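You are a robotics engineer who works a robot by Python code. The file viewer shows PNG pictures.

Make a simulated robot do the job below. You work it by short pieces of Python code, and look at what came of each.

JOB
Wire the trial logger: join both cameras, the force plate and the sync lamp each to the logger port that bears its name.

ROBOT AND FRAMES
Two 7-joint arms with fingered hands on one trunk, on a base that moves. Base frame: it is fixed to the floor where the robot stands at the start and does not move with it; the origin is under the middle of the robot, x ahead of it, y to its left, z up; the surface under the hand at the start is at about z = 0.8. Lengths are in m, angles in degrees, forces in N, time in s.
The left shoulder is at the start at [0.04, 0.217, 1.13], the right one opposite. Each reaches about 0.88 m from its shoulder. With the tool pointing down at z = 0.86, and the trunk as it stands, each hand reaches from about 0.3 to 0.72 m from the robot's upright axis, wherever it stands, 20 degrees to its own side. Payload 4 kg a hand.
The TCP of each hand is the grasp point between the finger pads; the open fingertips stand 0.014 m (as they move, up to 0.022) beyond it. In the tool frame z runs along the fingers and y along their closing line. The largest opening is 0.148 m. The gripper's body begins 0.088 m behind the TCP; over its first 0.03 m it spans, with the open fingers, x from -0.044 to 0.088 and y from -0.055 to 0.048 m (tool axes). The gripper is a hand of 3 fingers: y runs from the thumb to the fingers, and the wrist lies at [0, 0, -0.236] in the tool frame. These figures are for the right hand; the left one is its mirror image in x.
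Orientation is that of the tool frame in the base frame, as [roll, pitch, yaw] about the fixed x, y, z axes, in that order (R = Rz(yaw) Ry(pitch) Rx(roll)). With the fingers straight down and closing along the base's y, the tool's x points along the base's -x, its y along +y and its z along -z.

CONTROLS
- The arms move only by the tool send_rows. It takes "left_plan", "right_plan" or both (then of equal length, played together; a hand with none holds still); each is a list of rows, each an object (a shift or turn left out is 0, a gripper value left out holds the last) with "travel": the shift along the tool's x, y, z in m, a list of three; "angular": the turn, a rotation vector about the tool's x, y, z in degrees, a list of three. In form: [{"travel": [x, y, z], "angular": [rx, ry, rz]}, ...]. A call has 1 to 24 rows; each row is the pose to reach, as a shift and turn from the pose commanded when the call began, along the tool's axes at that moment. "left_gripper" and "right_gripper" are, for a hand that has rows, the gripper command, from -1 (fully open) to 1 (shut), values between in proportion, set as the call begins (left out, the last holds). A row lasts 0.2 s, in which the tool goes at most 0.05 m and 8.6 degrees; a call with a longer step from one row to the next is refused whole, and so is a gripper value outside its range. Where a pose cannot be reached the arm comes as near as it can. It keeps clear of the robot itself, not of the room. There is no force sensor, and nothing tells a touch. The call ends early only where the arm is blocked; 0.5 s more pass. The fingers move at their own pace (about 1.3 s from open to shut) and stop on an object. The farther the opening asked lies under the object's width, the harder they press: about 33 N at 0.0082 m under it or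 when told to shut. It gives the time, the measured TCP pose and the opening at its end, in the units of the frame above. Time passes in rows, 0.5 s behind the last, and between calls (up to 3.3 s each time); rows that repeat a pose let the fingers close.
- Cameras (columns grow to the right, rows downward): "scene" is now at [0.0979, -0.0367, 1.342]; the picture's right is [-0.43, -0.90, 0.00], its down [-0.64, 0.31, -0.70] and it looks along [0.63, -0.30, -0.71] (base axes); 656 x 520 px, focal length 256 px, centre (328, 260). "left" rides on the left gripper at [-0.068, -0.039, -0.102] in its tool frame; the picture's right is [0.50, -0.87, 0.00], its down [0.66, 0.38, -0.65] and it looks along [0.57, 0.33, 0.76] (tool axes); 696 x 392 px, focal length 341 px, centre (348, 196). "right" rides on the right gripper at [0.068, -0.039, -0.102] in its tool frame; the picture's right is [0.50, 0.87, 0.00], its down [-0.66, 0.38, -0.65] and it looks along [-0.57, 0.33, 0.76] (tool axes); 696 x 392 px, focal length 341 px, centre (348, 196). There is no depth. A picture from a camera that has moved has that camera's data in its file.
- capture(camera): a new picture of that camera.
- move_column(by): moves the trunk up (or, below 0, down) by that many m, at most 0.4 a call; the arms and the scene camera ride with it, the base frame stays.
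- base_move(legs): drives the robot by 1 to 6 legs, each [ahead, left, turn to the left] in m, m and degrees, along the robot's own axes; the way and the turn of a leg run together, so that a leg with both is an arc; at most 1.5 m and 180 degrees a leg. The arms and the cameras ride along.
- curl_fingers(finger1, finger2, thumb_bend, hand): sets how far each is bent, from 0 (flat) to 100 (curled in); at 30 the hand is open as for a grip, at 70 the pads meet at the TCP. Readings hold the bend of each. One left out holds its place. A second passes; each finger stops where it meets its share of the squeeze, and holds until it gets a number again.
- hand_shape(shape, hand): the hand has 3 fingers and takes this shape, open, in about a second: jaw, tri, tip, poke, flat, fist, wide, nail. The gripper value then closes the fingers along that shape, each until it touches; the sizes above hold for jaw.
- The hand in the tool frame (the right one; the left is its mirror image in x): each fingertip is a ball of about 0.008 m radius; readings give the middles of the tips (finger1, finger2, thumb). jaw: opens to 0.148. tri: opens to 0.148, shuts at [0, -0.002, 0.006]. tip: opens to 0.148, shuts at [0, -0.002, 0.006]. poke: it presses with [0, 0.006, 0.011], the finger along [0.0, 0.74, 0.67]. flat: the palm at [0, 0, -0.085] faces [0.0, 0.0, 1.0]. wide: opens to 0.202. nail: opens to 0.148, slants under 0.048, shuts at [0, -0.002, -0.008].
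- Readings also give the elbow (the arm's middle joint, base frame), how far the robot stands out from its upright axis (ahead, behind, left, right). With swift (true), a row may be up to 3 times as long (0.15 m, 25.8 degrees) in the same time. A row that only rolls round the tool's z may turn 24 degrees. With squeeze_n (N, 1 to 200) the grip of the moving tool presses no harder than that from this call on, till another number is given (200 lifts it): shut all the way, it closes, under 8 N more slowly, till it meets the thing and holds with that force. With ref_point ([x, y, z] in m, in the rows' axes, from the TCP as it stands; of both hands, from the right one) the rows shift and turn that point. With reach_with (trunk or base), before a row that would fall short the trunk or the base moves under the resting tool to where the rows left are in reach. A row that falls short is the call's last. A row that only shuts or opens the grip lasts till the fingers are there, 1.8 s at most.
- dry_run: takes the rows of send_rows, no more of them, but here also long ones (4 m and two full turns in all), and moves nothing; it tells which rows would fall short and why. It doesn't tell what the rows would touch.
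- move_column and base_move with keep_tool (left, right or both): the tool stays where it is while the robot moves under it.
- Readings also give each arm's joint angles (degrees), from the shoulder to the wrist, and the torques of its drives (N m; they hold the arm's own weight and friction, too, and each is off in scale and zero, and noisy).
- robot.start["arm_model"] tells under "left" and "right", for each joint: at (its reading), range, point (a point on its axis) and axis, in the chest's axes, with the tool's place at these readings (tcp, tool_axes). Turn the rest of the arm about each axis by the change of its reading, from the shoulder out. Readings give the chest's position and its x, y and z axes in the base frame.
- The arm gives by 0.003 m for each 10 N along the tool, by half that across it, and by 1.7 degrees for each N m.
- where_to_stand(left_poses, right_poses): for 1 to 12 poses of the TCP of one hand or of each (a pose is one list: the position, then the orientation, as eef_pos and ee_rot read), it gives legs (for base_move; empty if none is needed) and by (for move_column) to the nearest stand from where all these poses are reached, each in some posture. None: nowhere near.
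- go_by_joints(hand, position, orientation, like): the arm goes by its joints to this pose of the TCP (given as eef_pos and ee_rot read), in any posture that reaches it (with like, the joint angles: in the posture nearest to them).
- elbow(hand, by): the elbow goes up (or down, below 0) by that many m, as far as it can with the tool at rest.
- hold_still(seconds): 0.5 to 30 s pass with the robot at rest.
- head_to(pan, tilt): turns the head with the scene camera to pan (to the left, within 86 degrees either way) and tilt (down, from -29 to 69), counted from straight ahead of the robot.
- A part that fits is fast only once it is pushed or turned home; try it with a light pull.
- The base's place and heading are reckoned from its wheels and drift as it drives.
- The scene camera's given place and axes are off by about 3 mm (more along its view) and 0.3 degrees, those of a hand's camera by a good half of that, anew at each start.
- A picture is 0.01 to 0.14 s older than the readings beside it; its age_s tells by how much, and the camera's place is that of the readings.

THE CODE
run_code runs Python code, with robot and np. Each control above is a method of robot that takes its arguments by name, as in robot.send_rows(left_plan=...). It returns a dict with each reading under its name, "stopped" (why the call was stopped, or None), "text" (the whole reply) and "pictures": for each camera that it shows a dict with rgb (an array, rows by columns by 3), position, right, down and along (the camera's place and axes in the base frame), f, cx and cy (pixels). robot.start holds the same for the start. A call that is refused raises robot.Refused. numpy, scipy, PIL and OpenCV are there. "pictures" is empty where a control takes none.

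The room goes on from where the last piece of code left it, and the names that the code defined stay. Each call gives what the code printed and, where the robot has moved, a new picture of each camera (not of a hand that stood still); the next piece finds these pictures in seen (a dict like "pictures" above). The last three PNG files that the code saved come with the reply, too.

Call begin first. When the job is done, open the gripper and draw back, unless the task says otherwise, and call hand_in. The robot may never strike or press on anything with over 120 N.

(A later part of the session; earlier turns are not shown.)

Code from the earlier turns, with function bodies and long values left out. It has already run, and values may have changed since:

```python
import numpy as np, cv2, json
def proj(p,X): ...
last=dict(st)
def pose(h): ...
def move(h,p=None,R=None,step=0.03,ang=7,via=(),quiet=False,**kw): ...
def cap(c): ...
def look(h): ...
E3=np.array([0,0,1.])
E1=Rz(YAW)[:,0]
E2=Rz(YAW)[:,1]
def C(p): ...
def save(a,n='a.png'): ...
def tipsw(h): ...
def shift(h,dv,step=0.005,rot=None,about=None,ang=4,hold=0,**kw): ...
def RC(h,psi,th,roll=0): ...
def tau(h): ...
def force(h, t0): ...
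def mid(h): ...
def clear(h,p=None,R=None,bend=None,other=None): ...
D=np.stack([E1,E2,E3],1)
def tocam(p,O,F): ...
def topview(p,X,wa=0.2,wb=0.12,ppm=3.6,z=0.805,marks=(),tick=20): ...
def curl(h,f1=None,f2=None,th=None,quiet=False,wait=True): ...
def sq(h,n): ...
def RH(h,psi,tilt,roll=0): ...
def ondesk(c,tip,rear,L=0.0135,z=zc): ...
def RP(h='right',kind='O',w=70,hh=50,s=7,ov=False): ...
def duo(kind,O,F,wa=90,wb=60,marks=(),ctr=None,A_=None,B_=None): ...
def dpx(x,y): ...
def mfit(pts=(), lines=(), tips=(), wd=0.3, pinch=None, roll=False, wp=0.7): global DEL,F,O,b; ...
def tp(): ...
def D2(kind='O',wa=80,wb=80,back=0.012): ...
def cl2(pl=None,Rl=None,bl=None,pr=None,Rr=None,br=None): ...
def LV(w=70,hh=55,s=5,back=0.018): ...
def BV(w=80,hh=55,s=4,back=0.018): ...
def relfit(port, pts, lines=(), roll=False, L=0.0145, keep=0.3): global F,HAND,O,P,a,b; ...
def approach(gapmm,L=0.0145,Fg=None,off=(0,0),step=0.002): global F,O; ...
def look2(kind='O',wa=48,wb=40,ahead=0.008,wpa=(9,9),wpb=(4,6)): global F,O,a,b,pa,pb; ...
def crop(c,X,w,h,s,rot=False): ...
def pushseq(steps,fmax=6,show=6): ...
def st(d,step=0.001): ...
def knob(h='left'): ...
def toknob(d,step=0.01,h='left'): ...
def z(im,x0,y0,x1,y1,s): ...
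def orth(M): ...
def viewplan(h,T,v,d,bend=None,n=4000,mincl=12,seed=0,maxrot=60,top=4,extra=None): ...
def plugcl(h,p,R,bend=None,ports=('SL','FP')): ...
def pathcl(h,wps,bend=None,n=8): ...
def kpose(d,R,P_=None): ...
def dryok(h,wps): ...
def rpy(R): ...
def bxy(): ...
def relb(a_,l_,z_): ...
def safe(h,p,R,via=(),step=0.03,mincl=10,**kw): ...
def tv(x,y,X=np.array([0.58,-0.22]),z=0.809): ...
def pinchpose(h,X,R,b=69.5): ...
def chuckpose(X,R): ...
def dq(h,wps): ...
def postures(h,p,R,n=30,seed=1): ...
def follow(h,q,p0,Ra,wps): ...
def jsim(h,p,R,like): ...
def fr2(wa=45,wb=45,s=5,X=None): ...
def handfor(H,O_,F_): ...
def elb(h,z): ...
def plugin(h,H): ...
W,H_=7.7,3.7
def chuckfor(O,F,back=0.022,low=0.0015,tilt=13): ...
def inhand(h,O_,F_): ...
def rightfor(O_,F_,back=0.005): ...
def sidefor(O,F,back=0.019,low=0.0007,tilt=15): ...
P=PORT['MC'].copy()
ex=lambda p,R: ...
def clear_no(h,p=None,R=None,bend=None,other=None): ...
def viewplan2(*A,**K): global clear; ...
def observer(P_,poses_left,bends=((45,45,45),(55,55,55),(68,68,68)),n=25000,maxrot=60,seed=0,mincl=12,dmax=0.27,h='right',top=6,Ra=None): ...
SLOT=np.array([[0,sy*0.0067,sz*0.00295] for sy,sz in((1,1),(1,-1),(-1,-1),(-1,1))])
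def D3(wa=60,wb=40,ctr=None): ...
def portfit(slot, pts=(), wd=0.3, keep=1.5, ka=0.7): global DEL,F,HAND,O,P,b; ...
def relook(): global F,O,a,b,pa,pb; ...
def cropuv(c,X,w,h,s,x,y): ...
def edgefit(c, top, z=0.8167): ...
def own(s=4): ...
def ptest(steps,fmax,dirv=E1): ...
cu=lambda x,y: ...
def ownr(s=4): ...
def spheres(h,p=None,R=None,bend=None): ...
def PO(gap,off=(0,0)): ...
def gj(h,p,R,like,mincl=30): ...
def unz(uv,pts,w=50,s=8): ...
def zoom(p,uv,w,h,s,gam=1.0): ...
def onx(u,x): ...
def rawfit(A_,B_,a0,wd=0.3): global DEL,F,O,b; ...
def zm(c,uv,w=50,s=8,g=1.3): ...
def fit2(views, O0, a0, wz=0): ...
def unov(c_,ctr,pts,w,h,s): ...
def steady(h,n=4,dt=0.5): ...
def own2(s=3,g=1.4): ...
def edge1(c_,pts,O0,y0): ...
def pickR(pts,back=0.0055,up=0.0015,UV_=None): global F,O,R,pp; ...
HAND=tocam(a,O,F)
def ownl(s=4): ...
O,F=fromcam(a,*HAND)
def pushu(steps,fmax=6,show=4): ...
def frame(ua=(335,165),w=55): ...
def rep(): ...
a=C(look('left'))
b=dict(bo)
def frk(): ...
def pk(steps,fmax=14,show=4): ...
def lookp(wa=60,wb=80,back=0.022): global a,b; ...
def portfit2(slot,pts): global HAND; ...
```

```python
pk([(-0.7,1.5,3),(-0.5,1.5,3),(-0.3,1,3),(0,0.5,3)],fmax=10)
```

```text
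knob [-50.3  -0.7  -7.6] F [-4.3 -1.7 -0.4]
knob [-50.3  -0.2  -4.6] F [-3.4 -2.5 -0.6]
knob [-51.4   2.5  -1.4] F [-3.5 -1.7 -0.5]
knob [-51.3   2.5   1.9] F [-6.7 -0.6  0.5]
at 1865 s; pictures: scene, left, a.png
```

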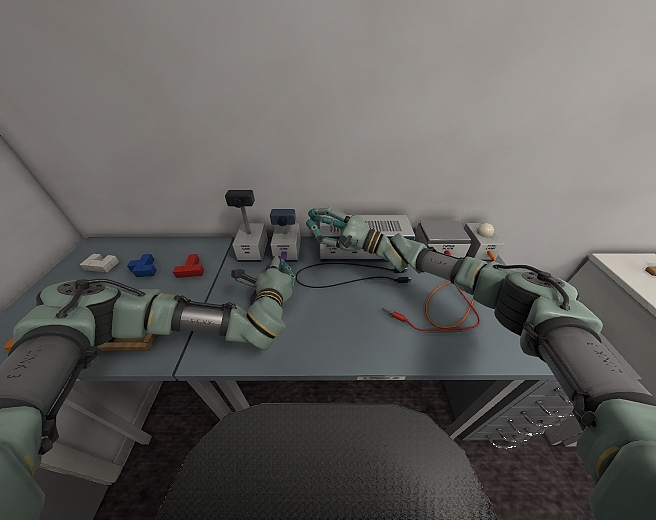

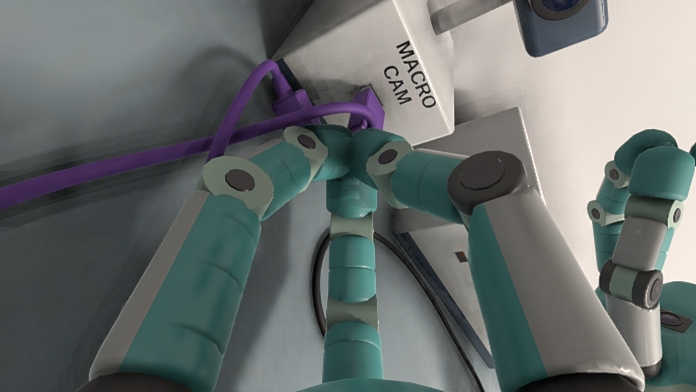

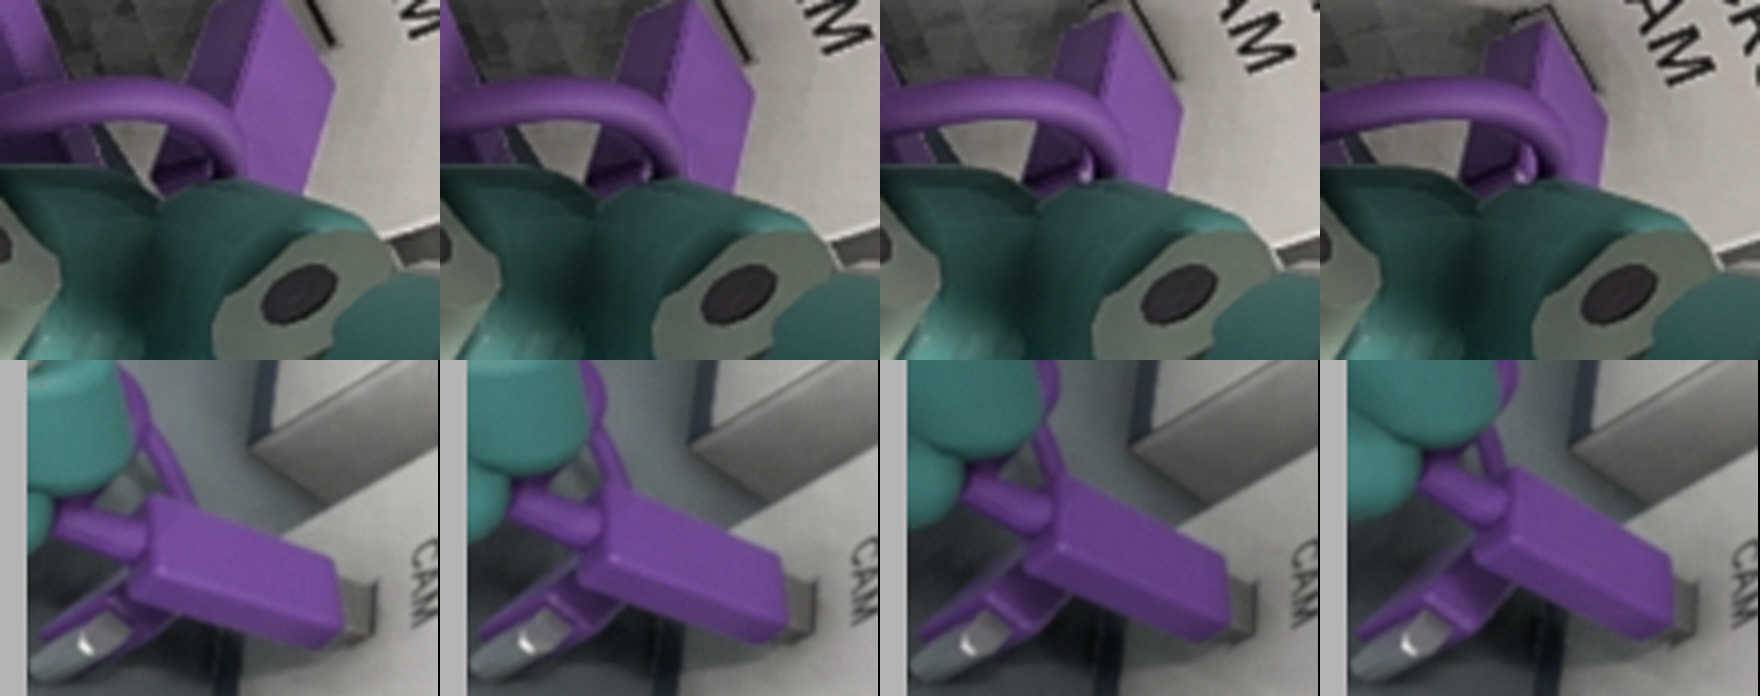

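```python
F=D.copy();O=P-E1*0.0045;lookp()
```

```text
at 1866 s; pictures: scene, a.png
```

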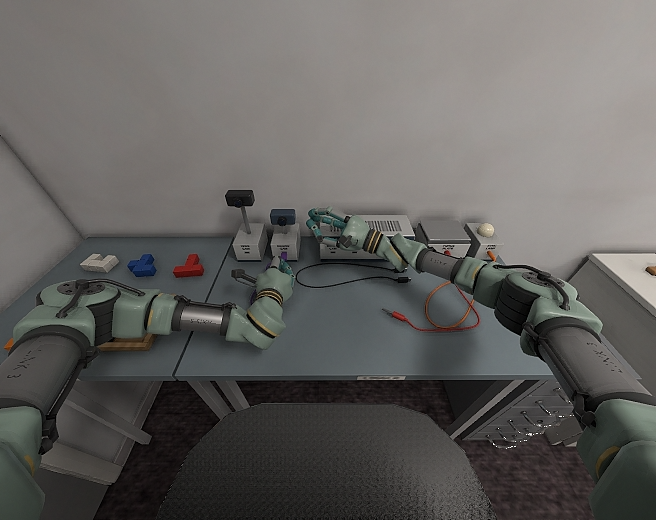

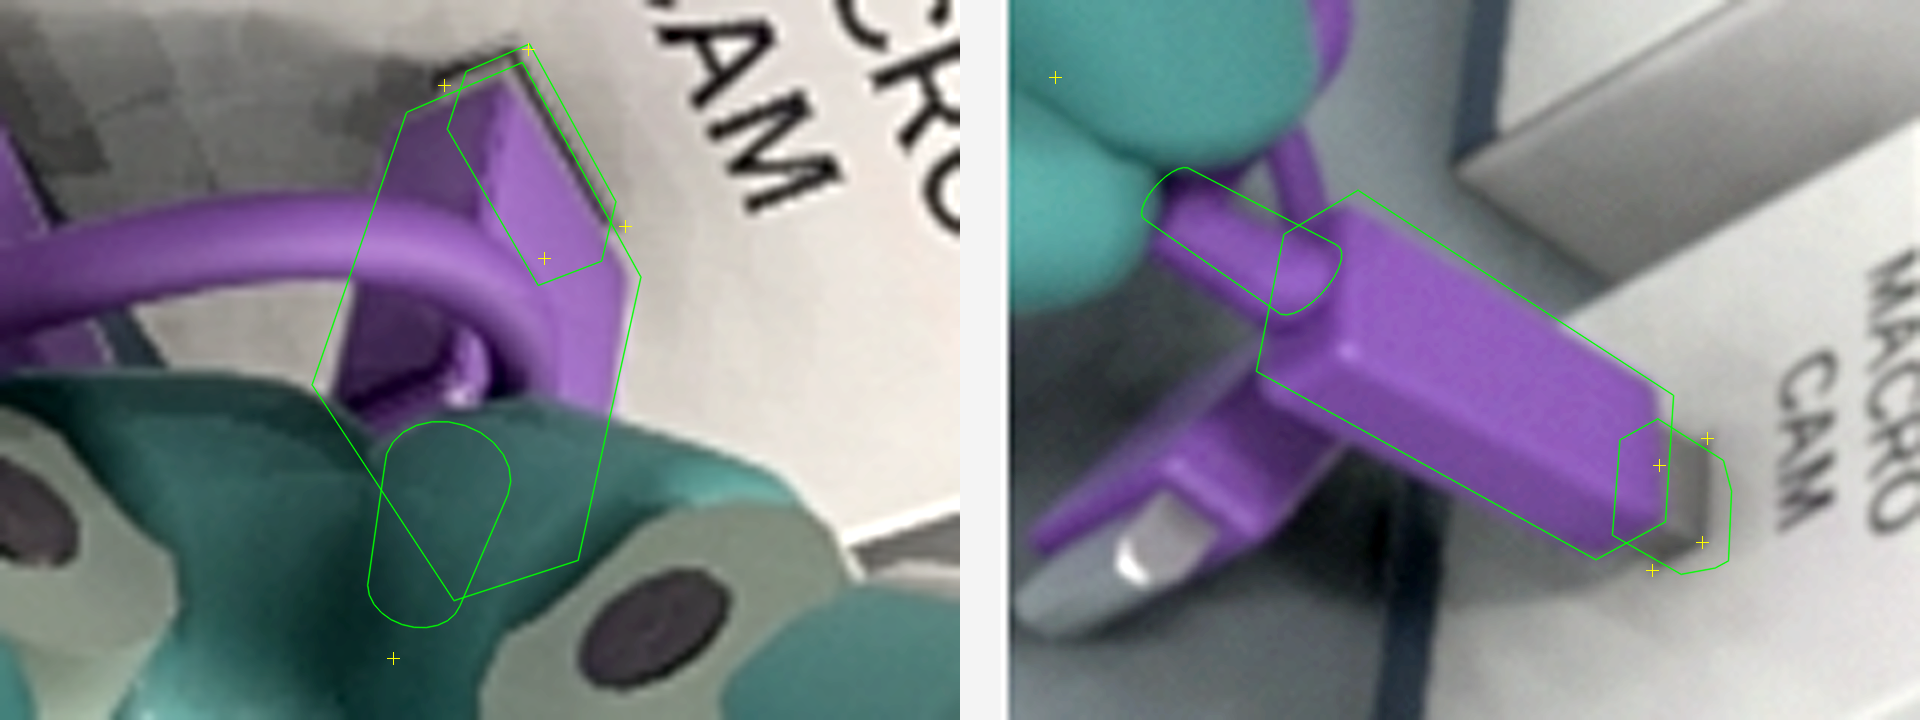

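```python
pk([(0.3,2,-0.6),(1.3,0,0),(1.3,0,0),(1.3,0,0),(1.3,0,0),(1.3,0,0)],fmax=15)
```

```text
knob [-50.    2.7   1.6] F [-7.  -0.8  0.5]
knob [-51.    4.2   1. ] F [-7.7 -0.5 -0.1]
knob [-50.    5.1  -0. ] F [-11.3  -1.    1. ]
knob [-48.5   5.5  -0. ] F [-11.6   0.1   0.8]
knob [-46.9   3.3   0.1] F [-8.1 -0.6  0.3]
knob [-46.5   4.3  -0.2] F [-10.9  -0.5   0.9]
at 1869 s; pictures: scene, left, a.png
```

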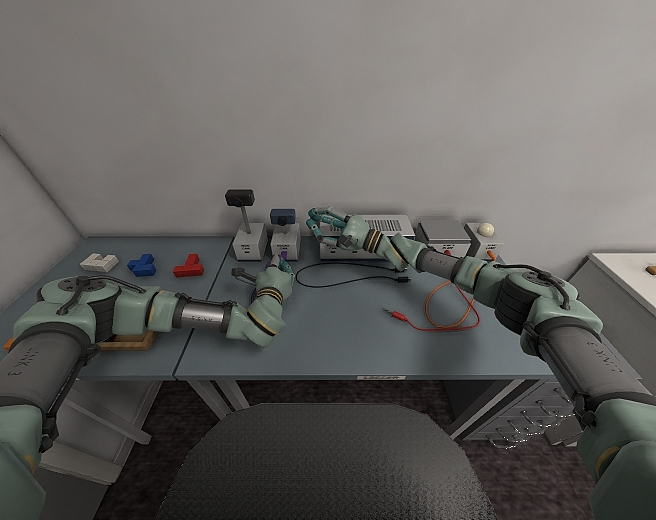

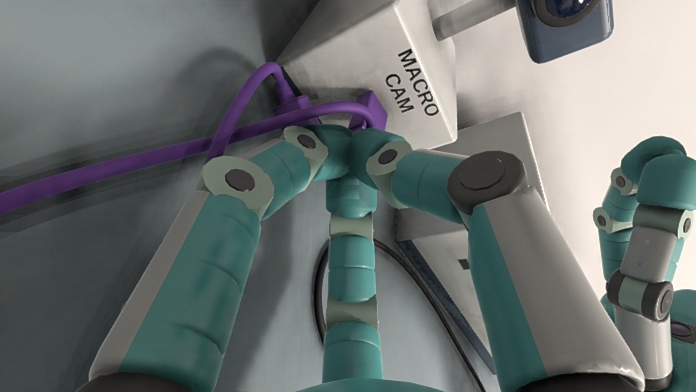

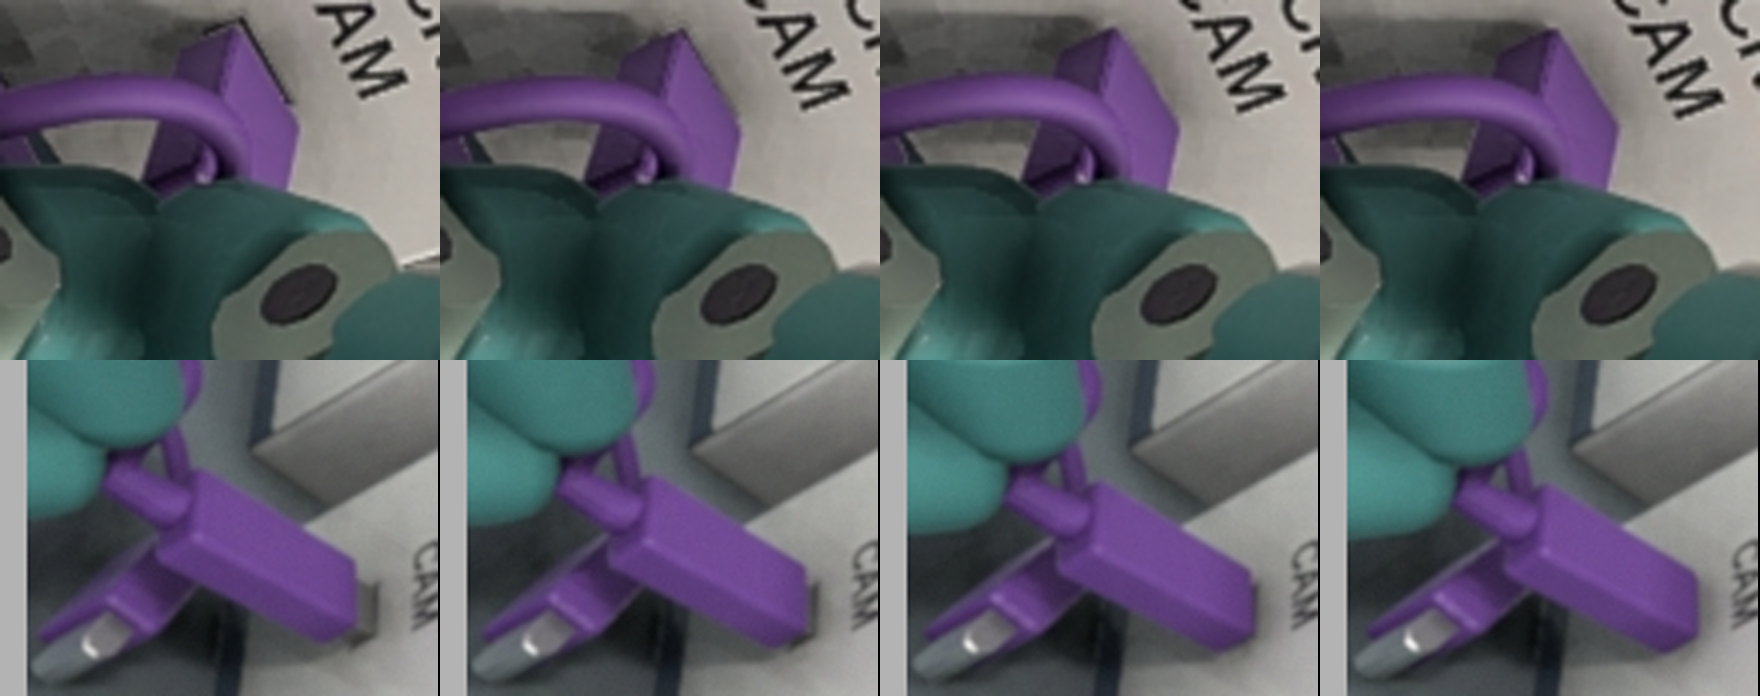

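```python
pk([(1.0,0,0)]*5,fmax=18)
```

```text
knob [-46.4   4.3  -0.2] F [-11.9  -0.2   0.9]
knob [-46.3   4.4  -0.2] F [-12.9  -0.1   0.9]
knob [-46.2   6.3  -1.1] F [-14.8   0.2   1.3]
knob [-46.1   6.4  -1.2] F [-16.4   0.7   1.7]
knob [-46.    6.2  -1.4] F [-20.    0.    2.3]
at 1871 s; pictures: scene, a.png
```

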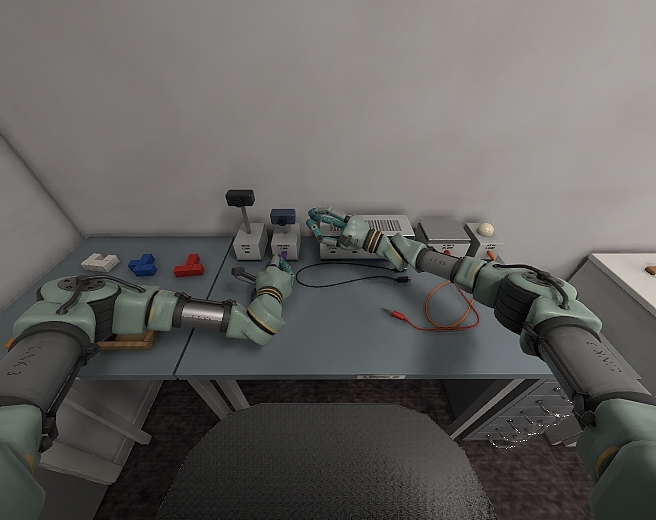

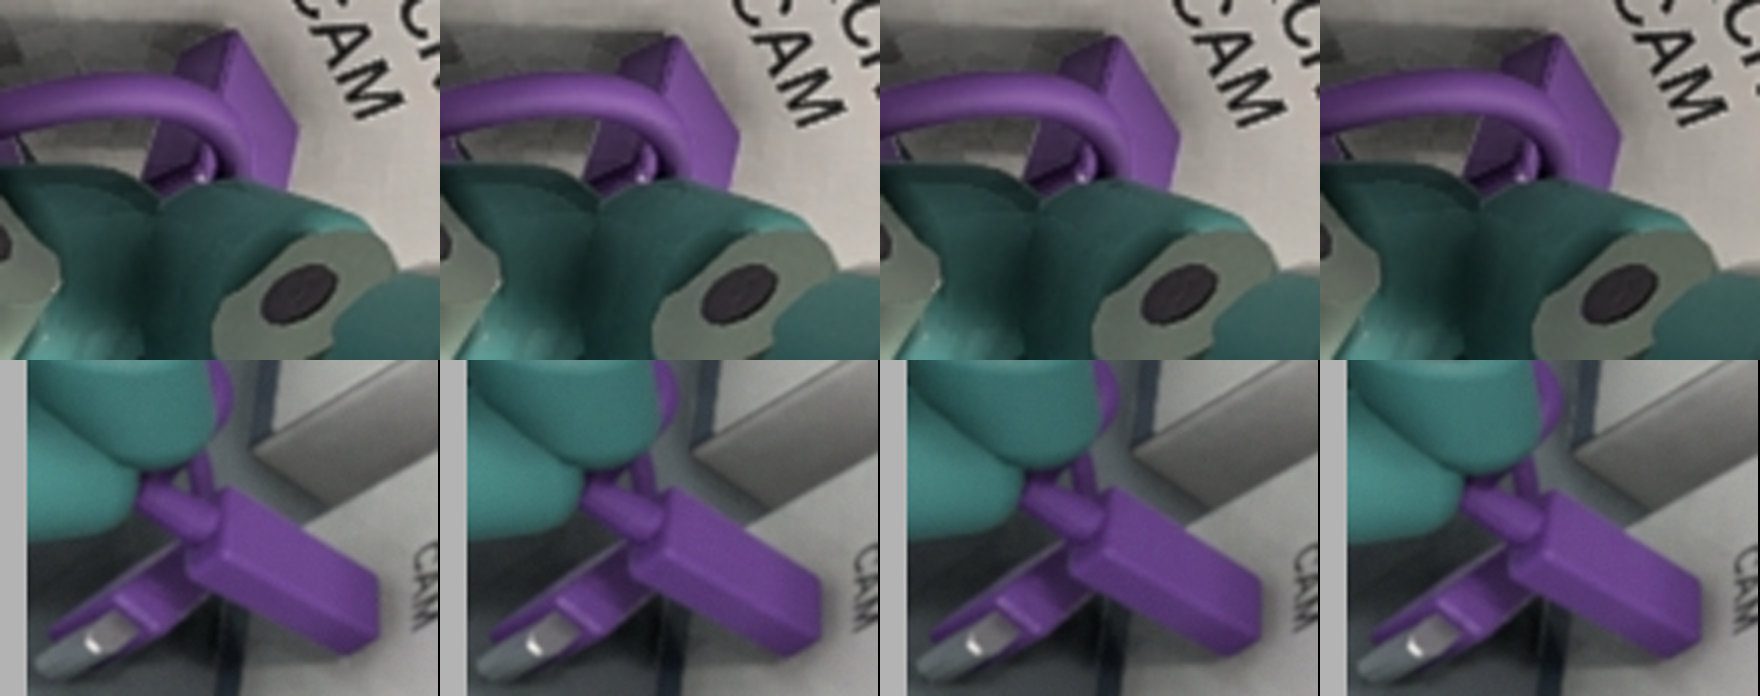

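```python
shift('left',-E1*0.012,step=0.003);i1=frk()
shift('left',-E1*0.025+E3*0.02-E2*0.005,step=0.008);shift('left',E3*0.04,step=0.015);i2=frk()
save(np.hstack([i1,i2]))
PMC=P.copy()
vp=viewplan('left',P-0.002*E1,E3*0.75+0.66*E2,0.13,bend=(71,71,71),n=6000)
```

```text
at 1875 s; pictures: scene, left, a.png
```

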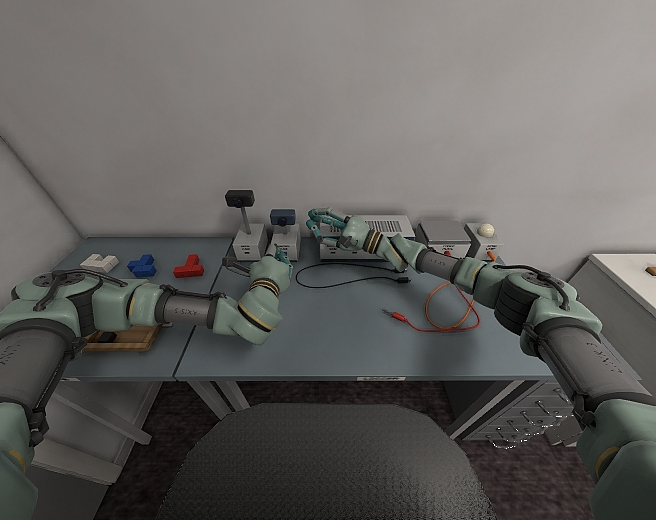

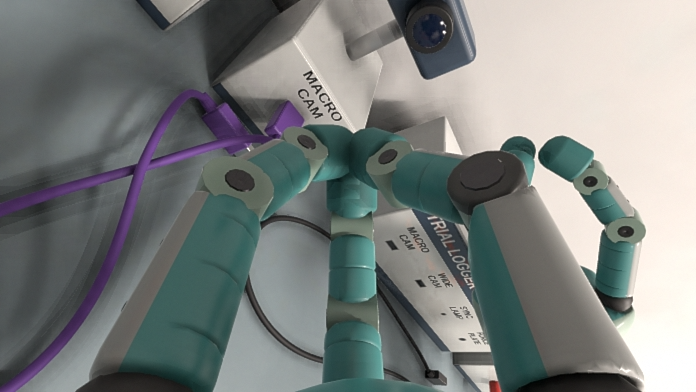

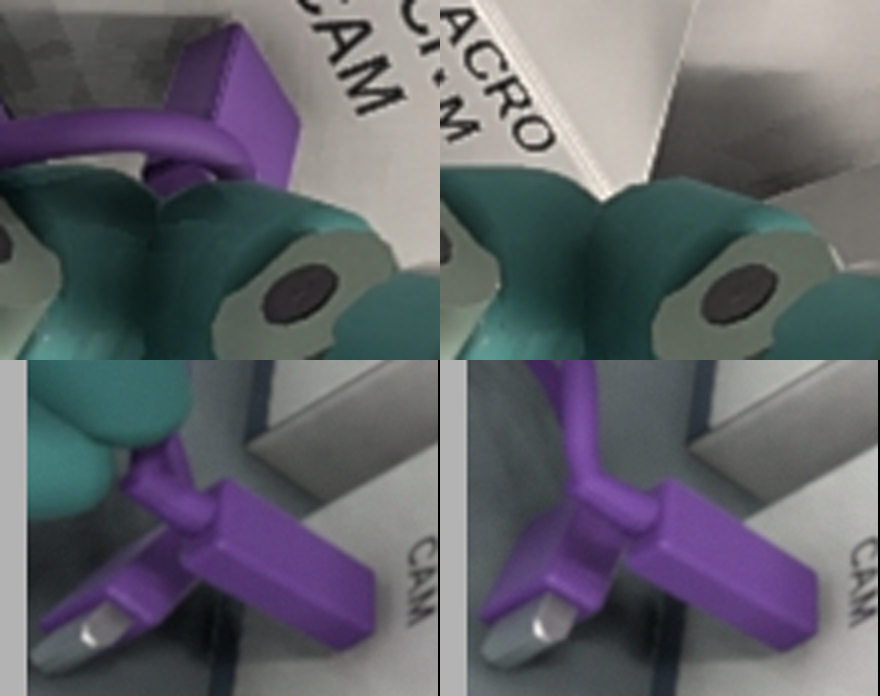

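```python
p_,R_=pose('right');cp=C(look('right'))['position'];d_=(cp-P)@D;print(np.round(d_*1e3))
tgt=p_+E1*(-0.006-d_[0])+E3*0.004
print(pathcl('right',[(tgt,R_)]))
if safe('right',tgt,R_,step=0.01,mincl=10):
    cr=C(look('right'));print(np.round((cr['position']-P)@D*1e3));save(zm(cr,proj(cr,P-E1*0.008),w=45,s=9,g=1.4))
```

```text
[-109. -163.  134.]
{'desk': 68, 'L1': -27, 'other': 87}
NOT CLEAR {'desk': 68, 'L1': -27, 'other': 87}
at 1875 s; pictures: scene
```

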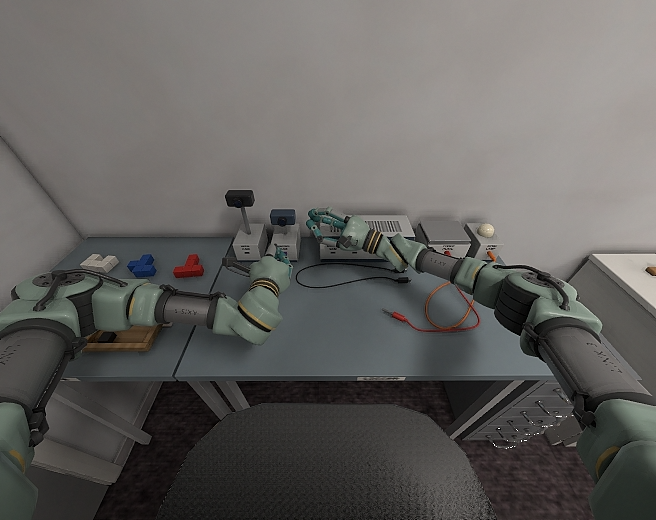

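```python
p_,R_=pose('right');print(safe('right',p_+np.array([-0.10,-0.12,0.06]),R_,via=[(p_+np.array([-0.05,-0.04,0.05]),R_)],step=0.02))
p_,R_=pose('left');print(safe('left',p_+np.array([-0.02,0.02,0.04]),R_,step=0.02))
curl('left',45,45,45,quiet=True)
cl=C(look('left'));save(topview(cl,np.array([0.64,0.05,0.8]),0.16,0.12,4.0,z=0.808))
```

```text
right at [ 0.6015 -0.1879  1.0164] err mm [-1.2 -3.  -1.4] deg [0. 0. 0.] q [72.9, 50.6, -88.4, 95.5, -141.7, -31.6, -70.6]
True
left at [0.6114 0.0539 0.9433] err mm [-1.5  1.1  0.1] deg [ 0.  -0.  -0.1] q [76.3, 38.7, -99.5, 129.3, 29.6, -111.7, -46.4]
True
at 1882 s; pictures: scene, right, left, a.png
```

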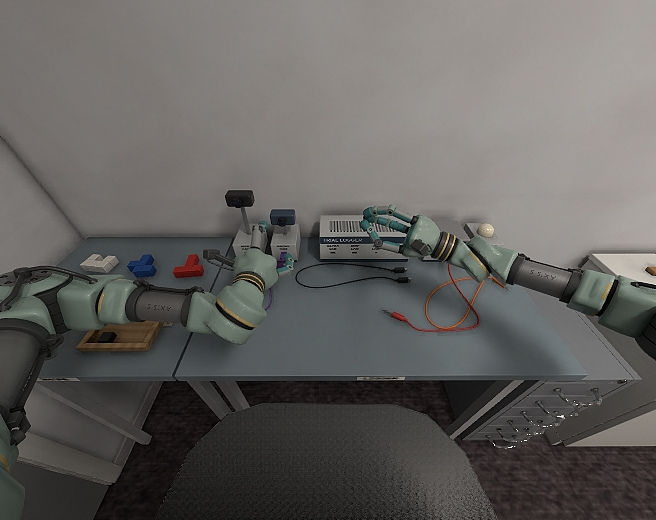

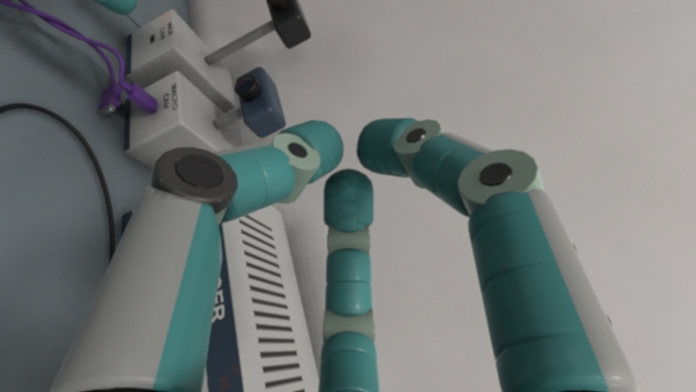

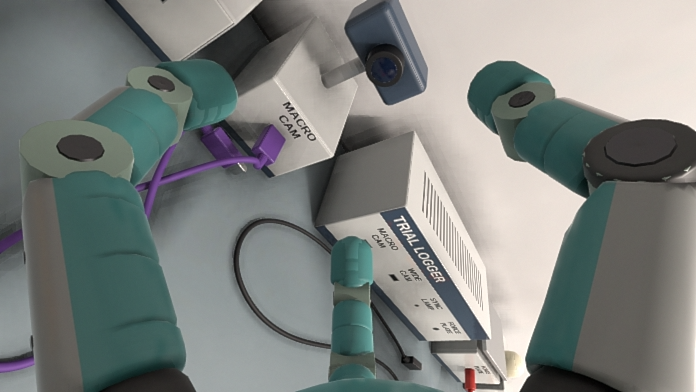

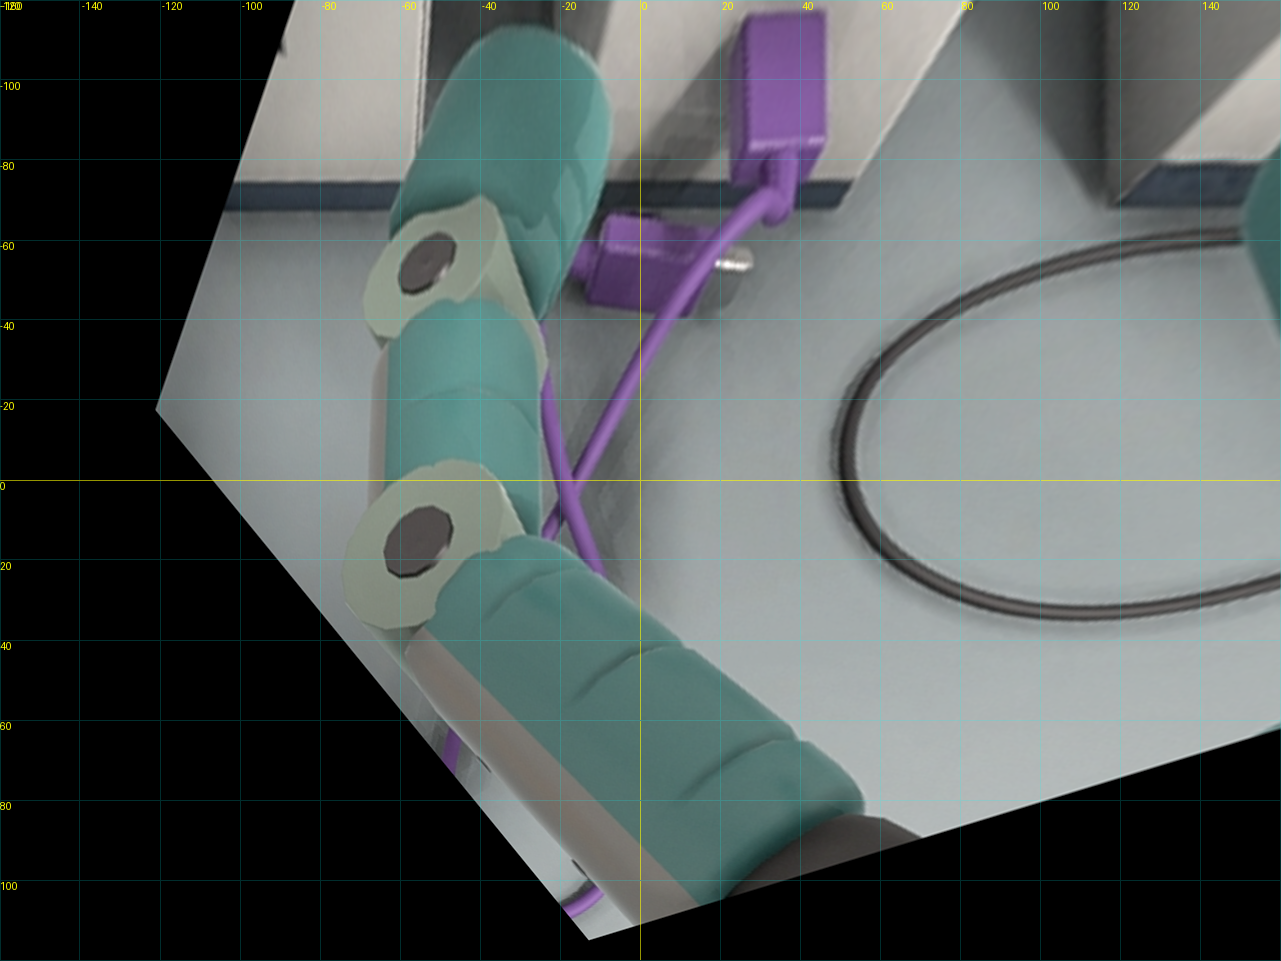

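```python
curl('left',68,68,68,quiet=True)
for q,m,el in postures('left',np.array([0.58,0.08,0.93]),RC('left',-90,0),n=20): print(np.round(q),round(m),np.round(el,2))
print(last['left_joint angles'])
p_,R_=pose('left');print(safe('left',np.array([0.60,0.12,1.02]),RH('left',-20,30),step=0.02));print(last['left_elbow'])
s=cap('scene');save(topview(s,np.array([0.60,0.0,0.8]),0.22,0.16,3.0,z=0.804))
```

```text
[ 112.   28. -118.   87.  137.  -89.  167.] 5 [0.41 0.29 1.23]
[ 104.   31. -104.   87. -109.  101.  -67.] 43 [0.41 0.3  1.19]
[  83.   29.  -69.   87.  134. -137. -163.] 9 [0.42 0.3  1.09]
[76.3, 38.7, -99.5, 129.2, 29.6, -111.8, -46.4]
left at [0.5999 0.1204 1.0191] err mm [-0.1  0.4 -0.9] deg [-0.1 -0.  -0.1] q [106.3, 62.0, -105.6, 129.9, 55.3, -58.4, -93.5]
True
[0.2955, 0.4624, 1.1664]
at 1887 s; pictures: scene, left, a.png
```

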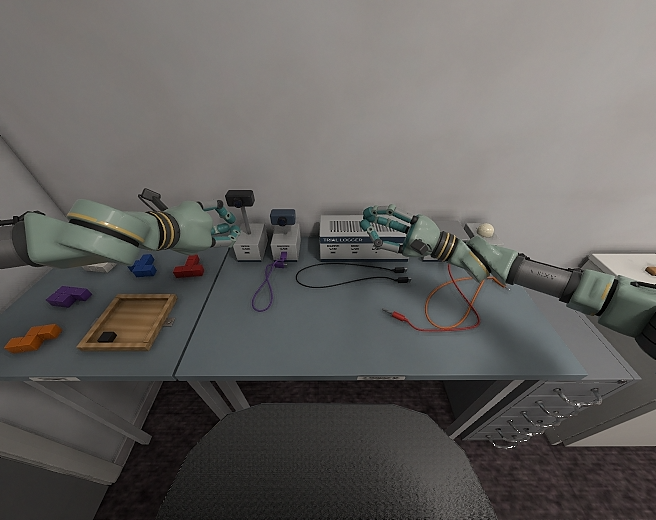

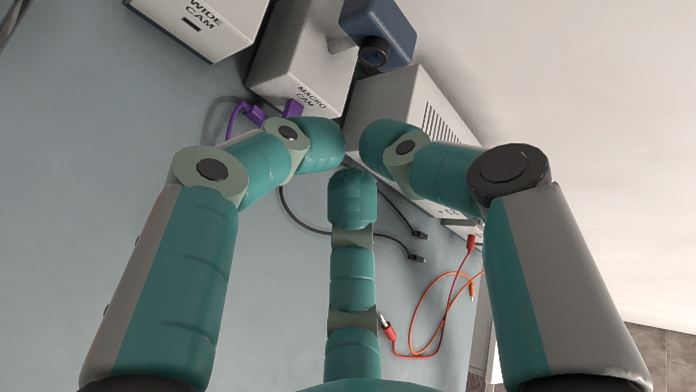

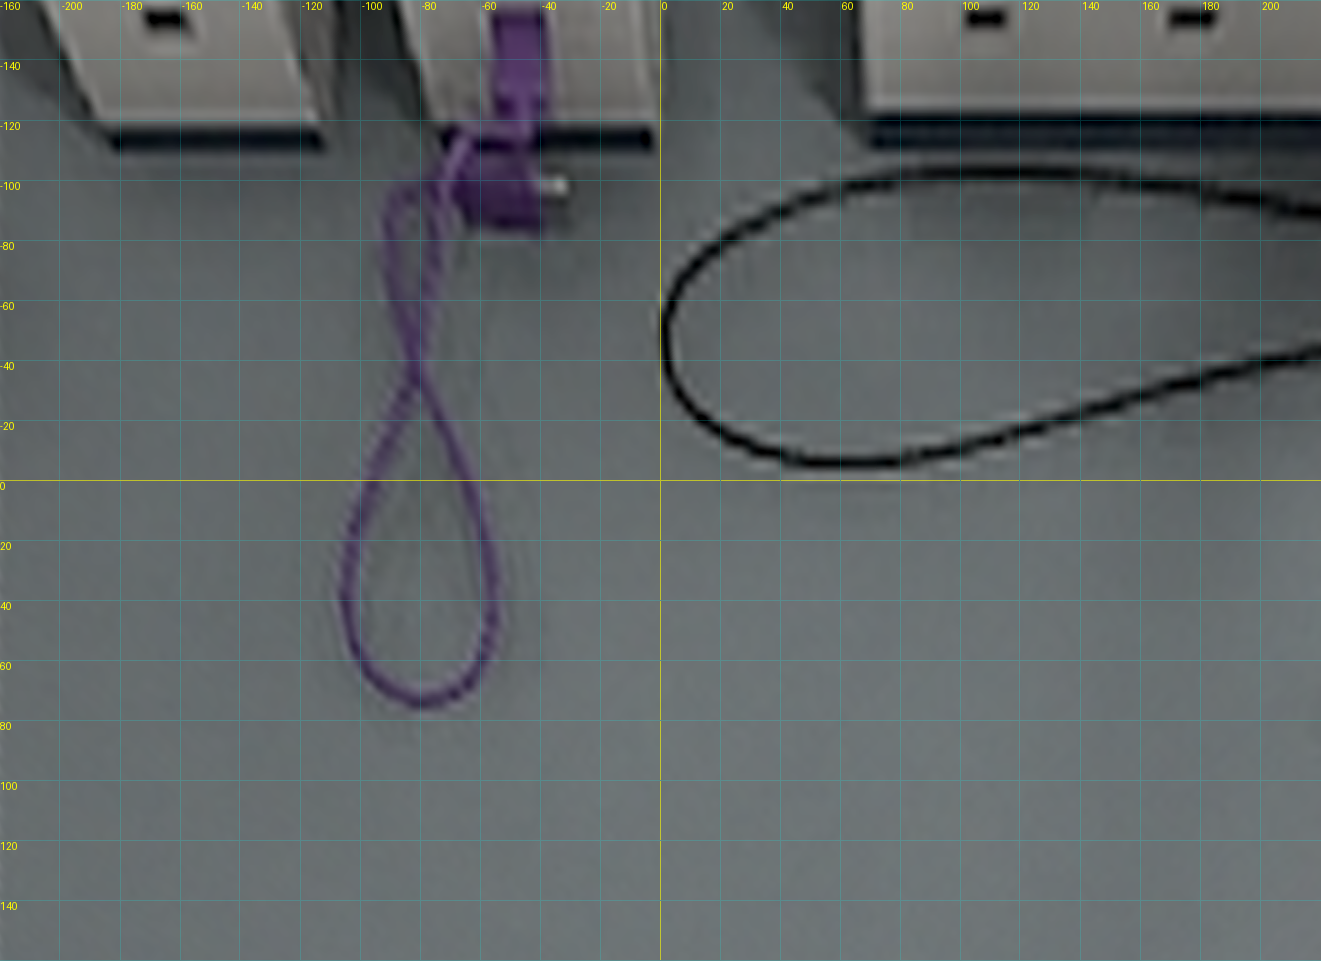

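```python
X0=np.array([0.60,0.0,0.0])
def dk(r,t,z): return X0-E2*r*1e-3-E1*t*1e-3+np.array([0,0,z])
Rh_=RH('left',-65,58)
def vp_(X): return X-Rh_@np.array([0,0.005,0.006])
curl('left',69.3,69.3,60)
wps=[(vp_(dk(-82,25,0.88)),Rh_),(vp_(dk(-82,25,0.815)),Rh_),(vp_(dk(-50,60,0.8095)),Rh_),(vp_(dk(-5,150,0.8095)),Rh_)]
print(pathcl('left',wps),dq('left',wps),follow('left',np.array(last['left_joint angles']),*pose('left'),wps))
if dryok('left',wps):
    move('left',*wps[1],via=wps[:1],step=0.015);print(last['left_elbow'],tipsw('left'))
```

```text
bend [69.0, 69.0, 60.0] tips [[-9.3, 5.0, 5.8], [7.9, 4.9, 6.1], [0.6, -26.6, 6.1]]
{'desk': -1, 'WChead': 67, 'other': 218, 'WC': 135, 'MC': 142} ok (array([  64.219 ,   48.7148,  -77.9563,  127.1423,   85.908 ,  -73.7644, -146.9104]), np.float64(0.0), 2, np.float64(0.89))
left at [0.5835 0.0812 0.8224] err mm [ 0.8 -1.7 -0.3] deg [-0.2 -0.2 -0.2] q [44.0, 35.2, -31.6, 98.7, 103.4, -107.4, -172.3]
[0.3241, 0.3469, 0.9124] [[0.5919 0.0854 0.8148]
 [0.5758 0.0794 0.8146]
 [0.5916 0.0568 0.8315]]
at 1892 s; pictures: scene, left
```

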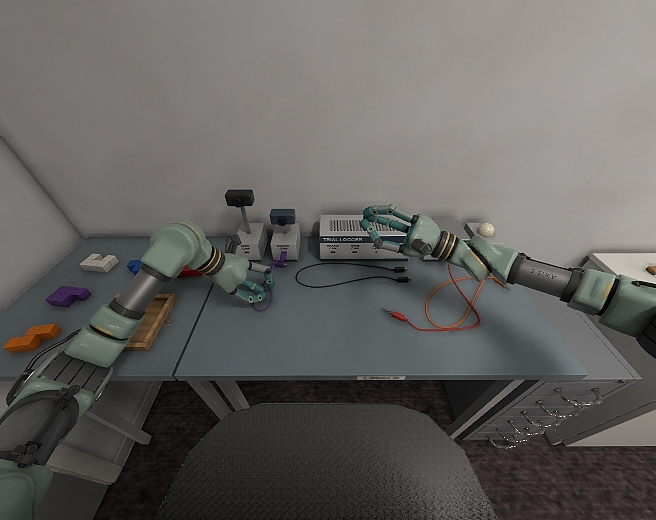

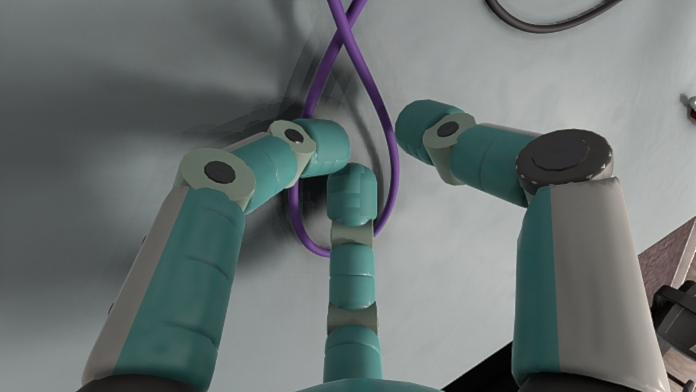

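```python
elb('left',1.06)
shift('left',[0,0,0.8095-tipsw('left')[:2,2].min()],step=0.002);t0=tau('left');print(tipsw('left')[:2,2])
ims=[]
def top(w=0.2,h=0.17,ppm=1.5,X=(0.58,0.0)): return topview(cap('scene'),np.array([X[0],X[1],0.8]),w,h,ppm,z=0.804,tick=50)
pts_=[dk(-50,55,0),dk(-30,100,0),dk(-10,140,0)]
for X in pts_:
    dv=X-mid('left');dv[2]=0.8095-tipsw('left')[:2,2].min()
    shift('left',dv,step=0.006);print(np.round(tipsw('left')[:2,2],4),np.round(force('left',t0),1),last['left_elbow'],last['left_joint angles']);ims.append(top())
save(np.hstack(ims))
```

```text
elbow [0.3241, 0.3469, 0.9124] [44.1, 35.2, -31.6, 98.8, 103.4, -107.4, -172.3]
[0.8097 0.8095]
[0.8099 0.8097] [-0.2  0.8  0.8] [0.3192, 0.3368, 0.8917] [40.1, 33.0, -30.8, 107.2, 100.9, -110.3, -164.4]
[0.8113 0.8113] [-0.1  1.1  2.1] [0.2998, 0.3429, 0.8844] [37.1, 34.6, -32.6, 117.7, 100.0, -110.8, -155.9]
[0.809  0.8079] [6.6 1.2 7.1] [0.2902, 0.348, 0.8758] [34.8, 34.8, -35.2, 126.5, 97.4, -111.8, -148.1]
at 1900 s; pictures: scene, left, a.png
```

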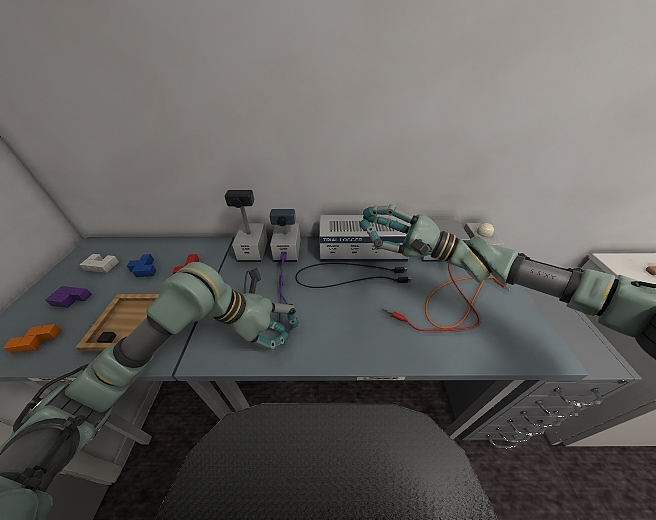

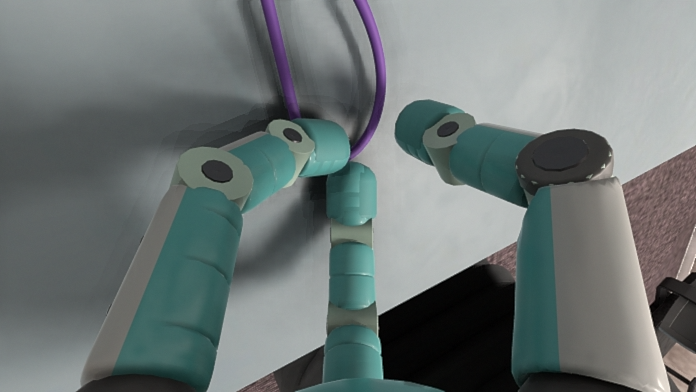

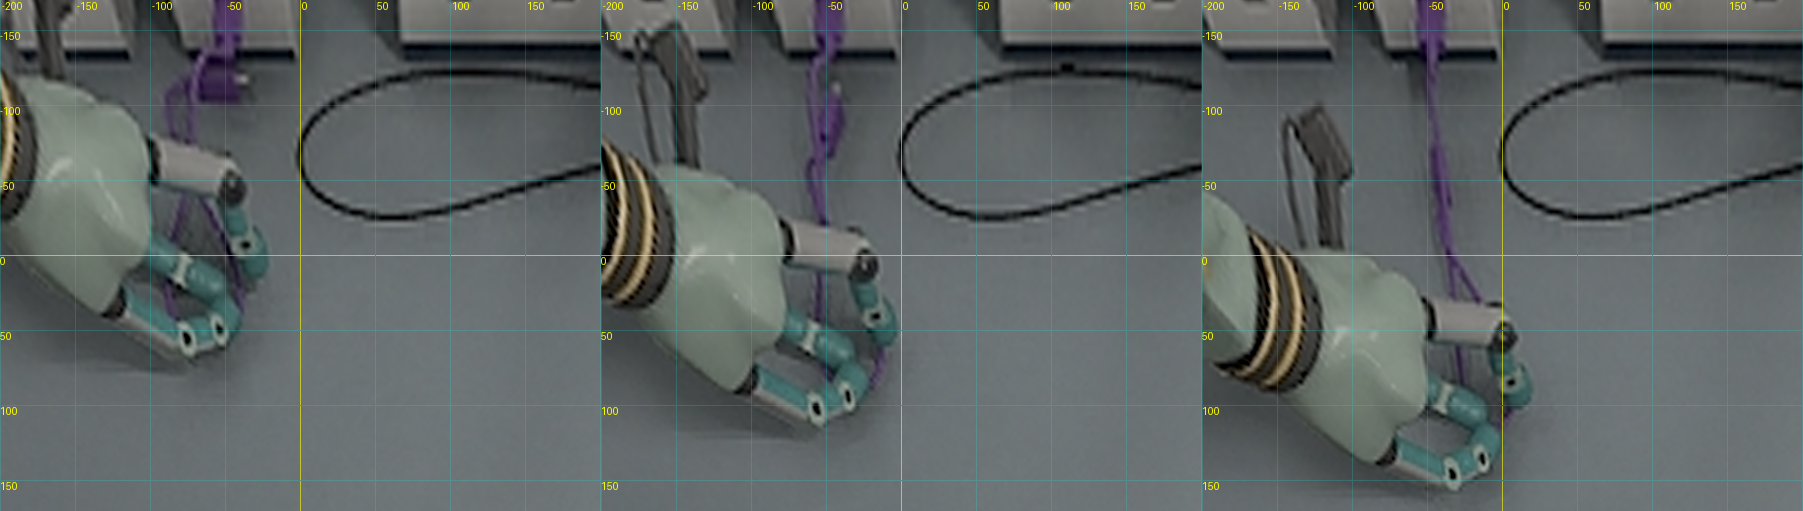

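```python
shift('left',E1*0.012+E3*0.004,step=0.004);shift('left',E3*0.05,step=0.01)
elb('left',1.0)
cl=C(look('left'));s=cap('scene')
save(np.hstack([topview(s,np.array([0.59,0.02,0.8]),0.12,0.17,3.0,z=0.804)]),'b.png')
cr=C(look('right'));save(zm(cr,proj(cr,PMC-E1*0.015),w=40,s=10,g=1.5))
```

```text
elbow [0.3435, 0.393, 0.9954] [60.1, 46.3, -60.3, 126.7, 99.2, -89.9, -145.7]
at 1905 s; pictures: scene, left, b.png, a.png
```

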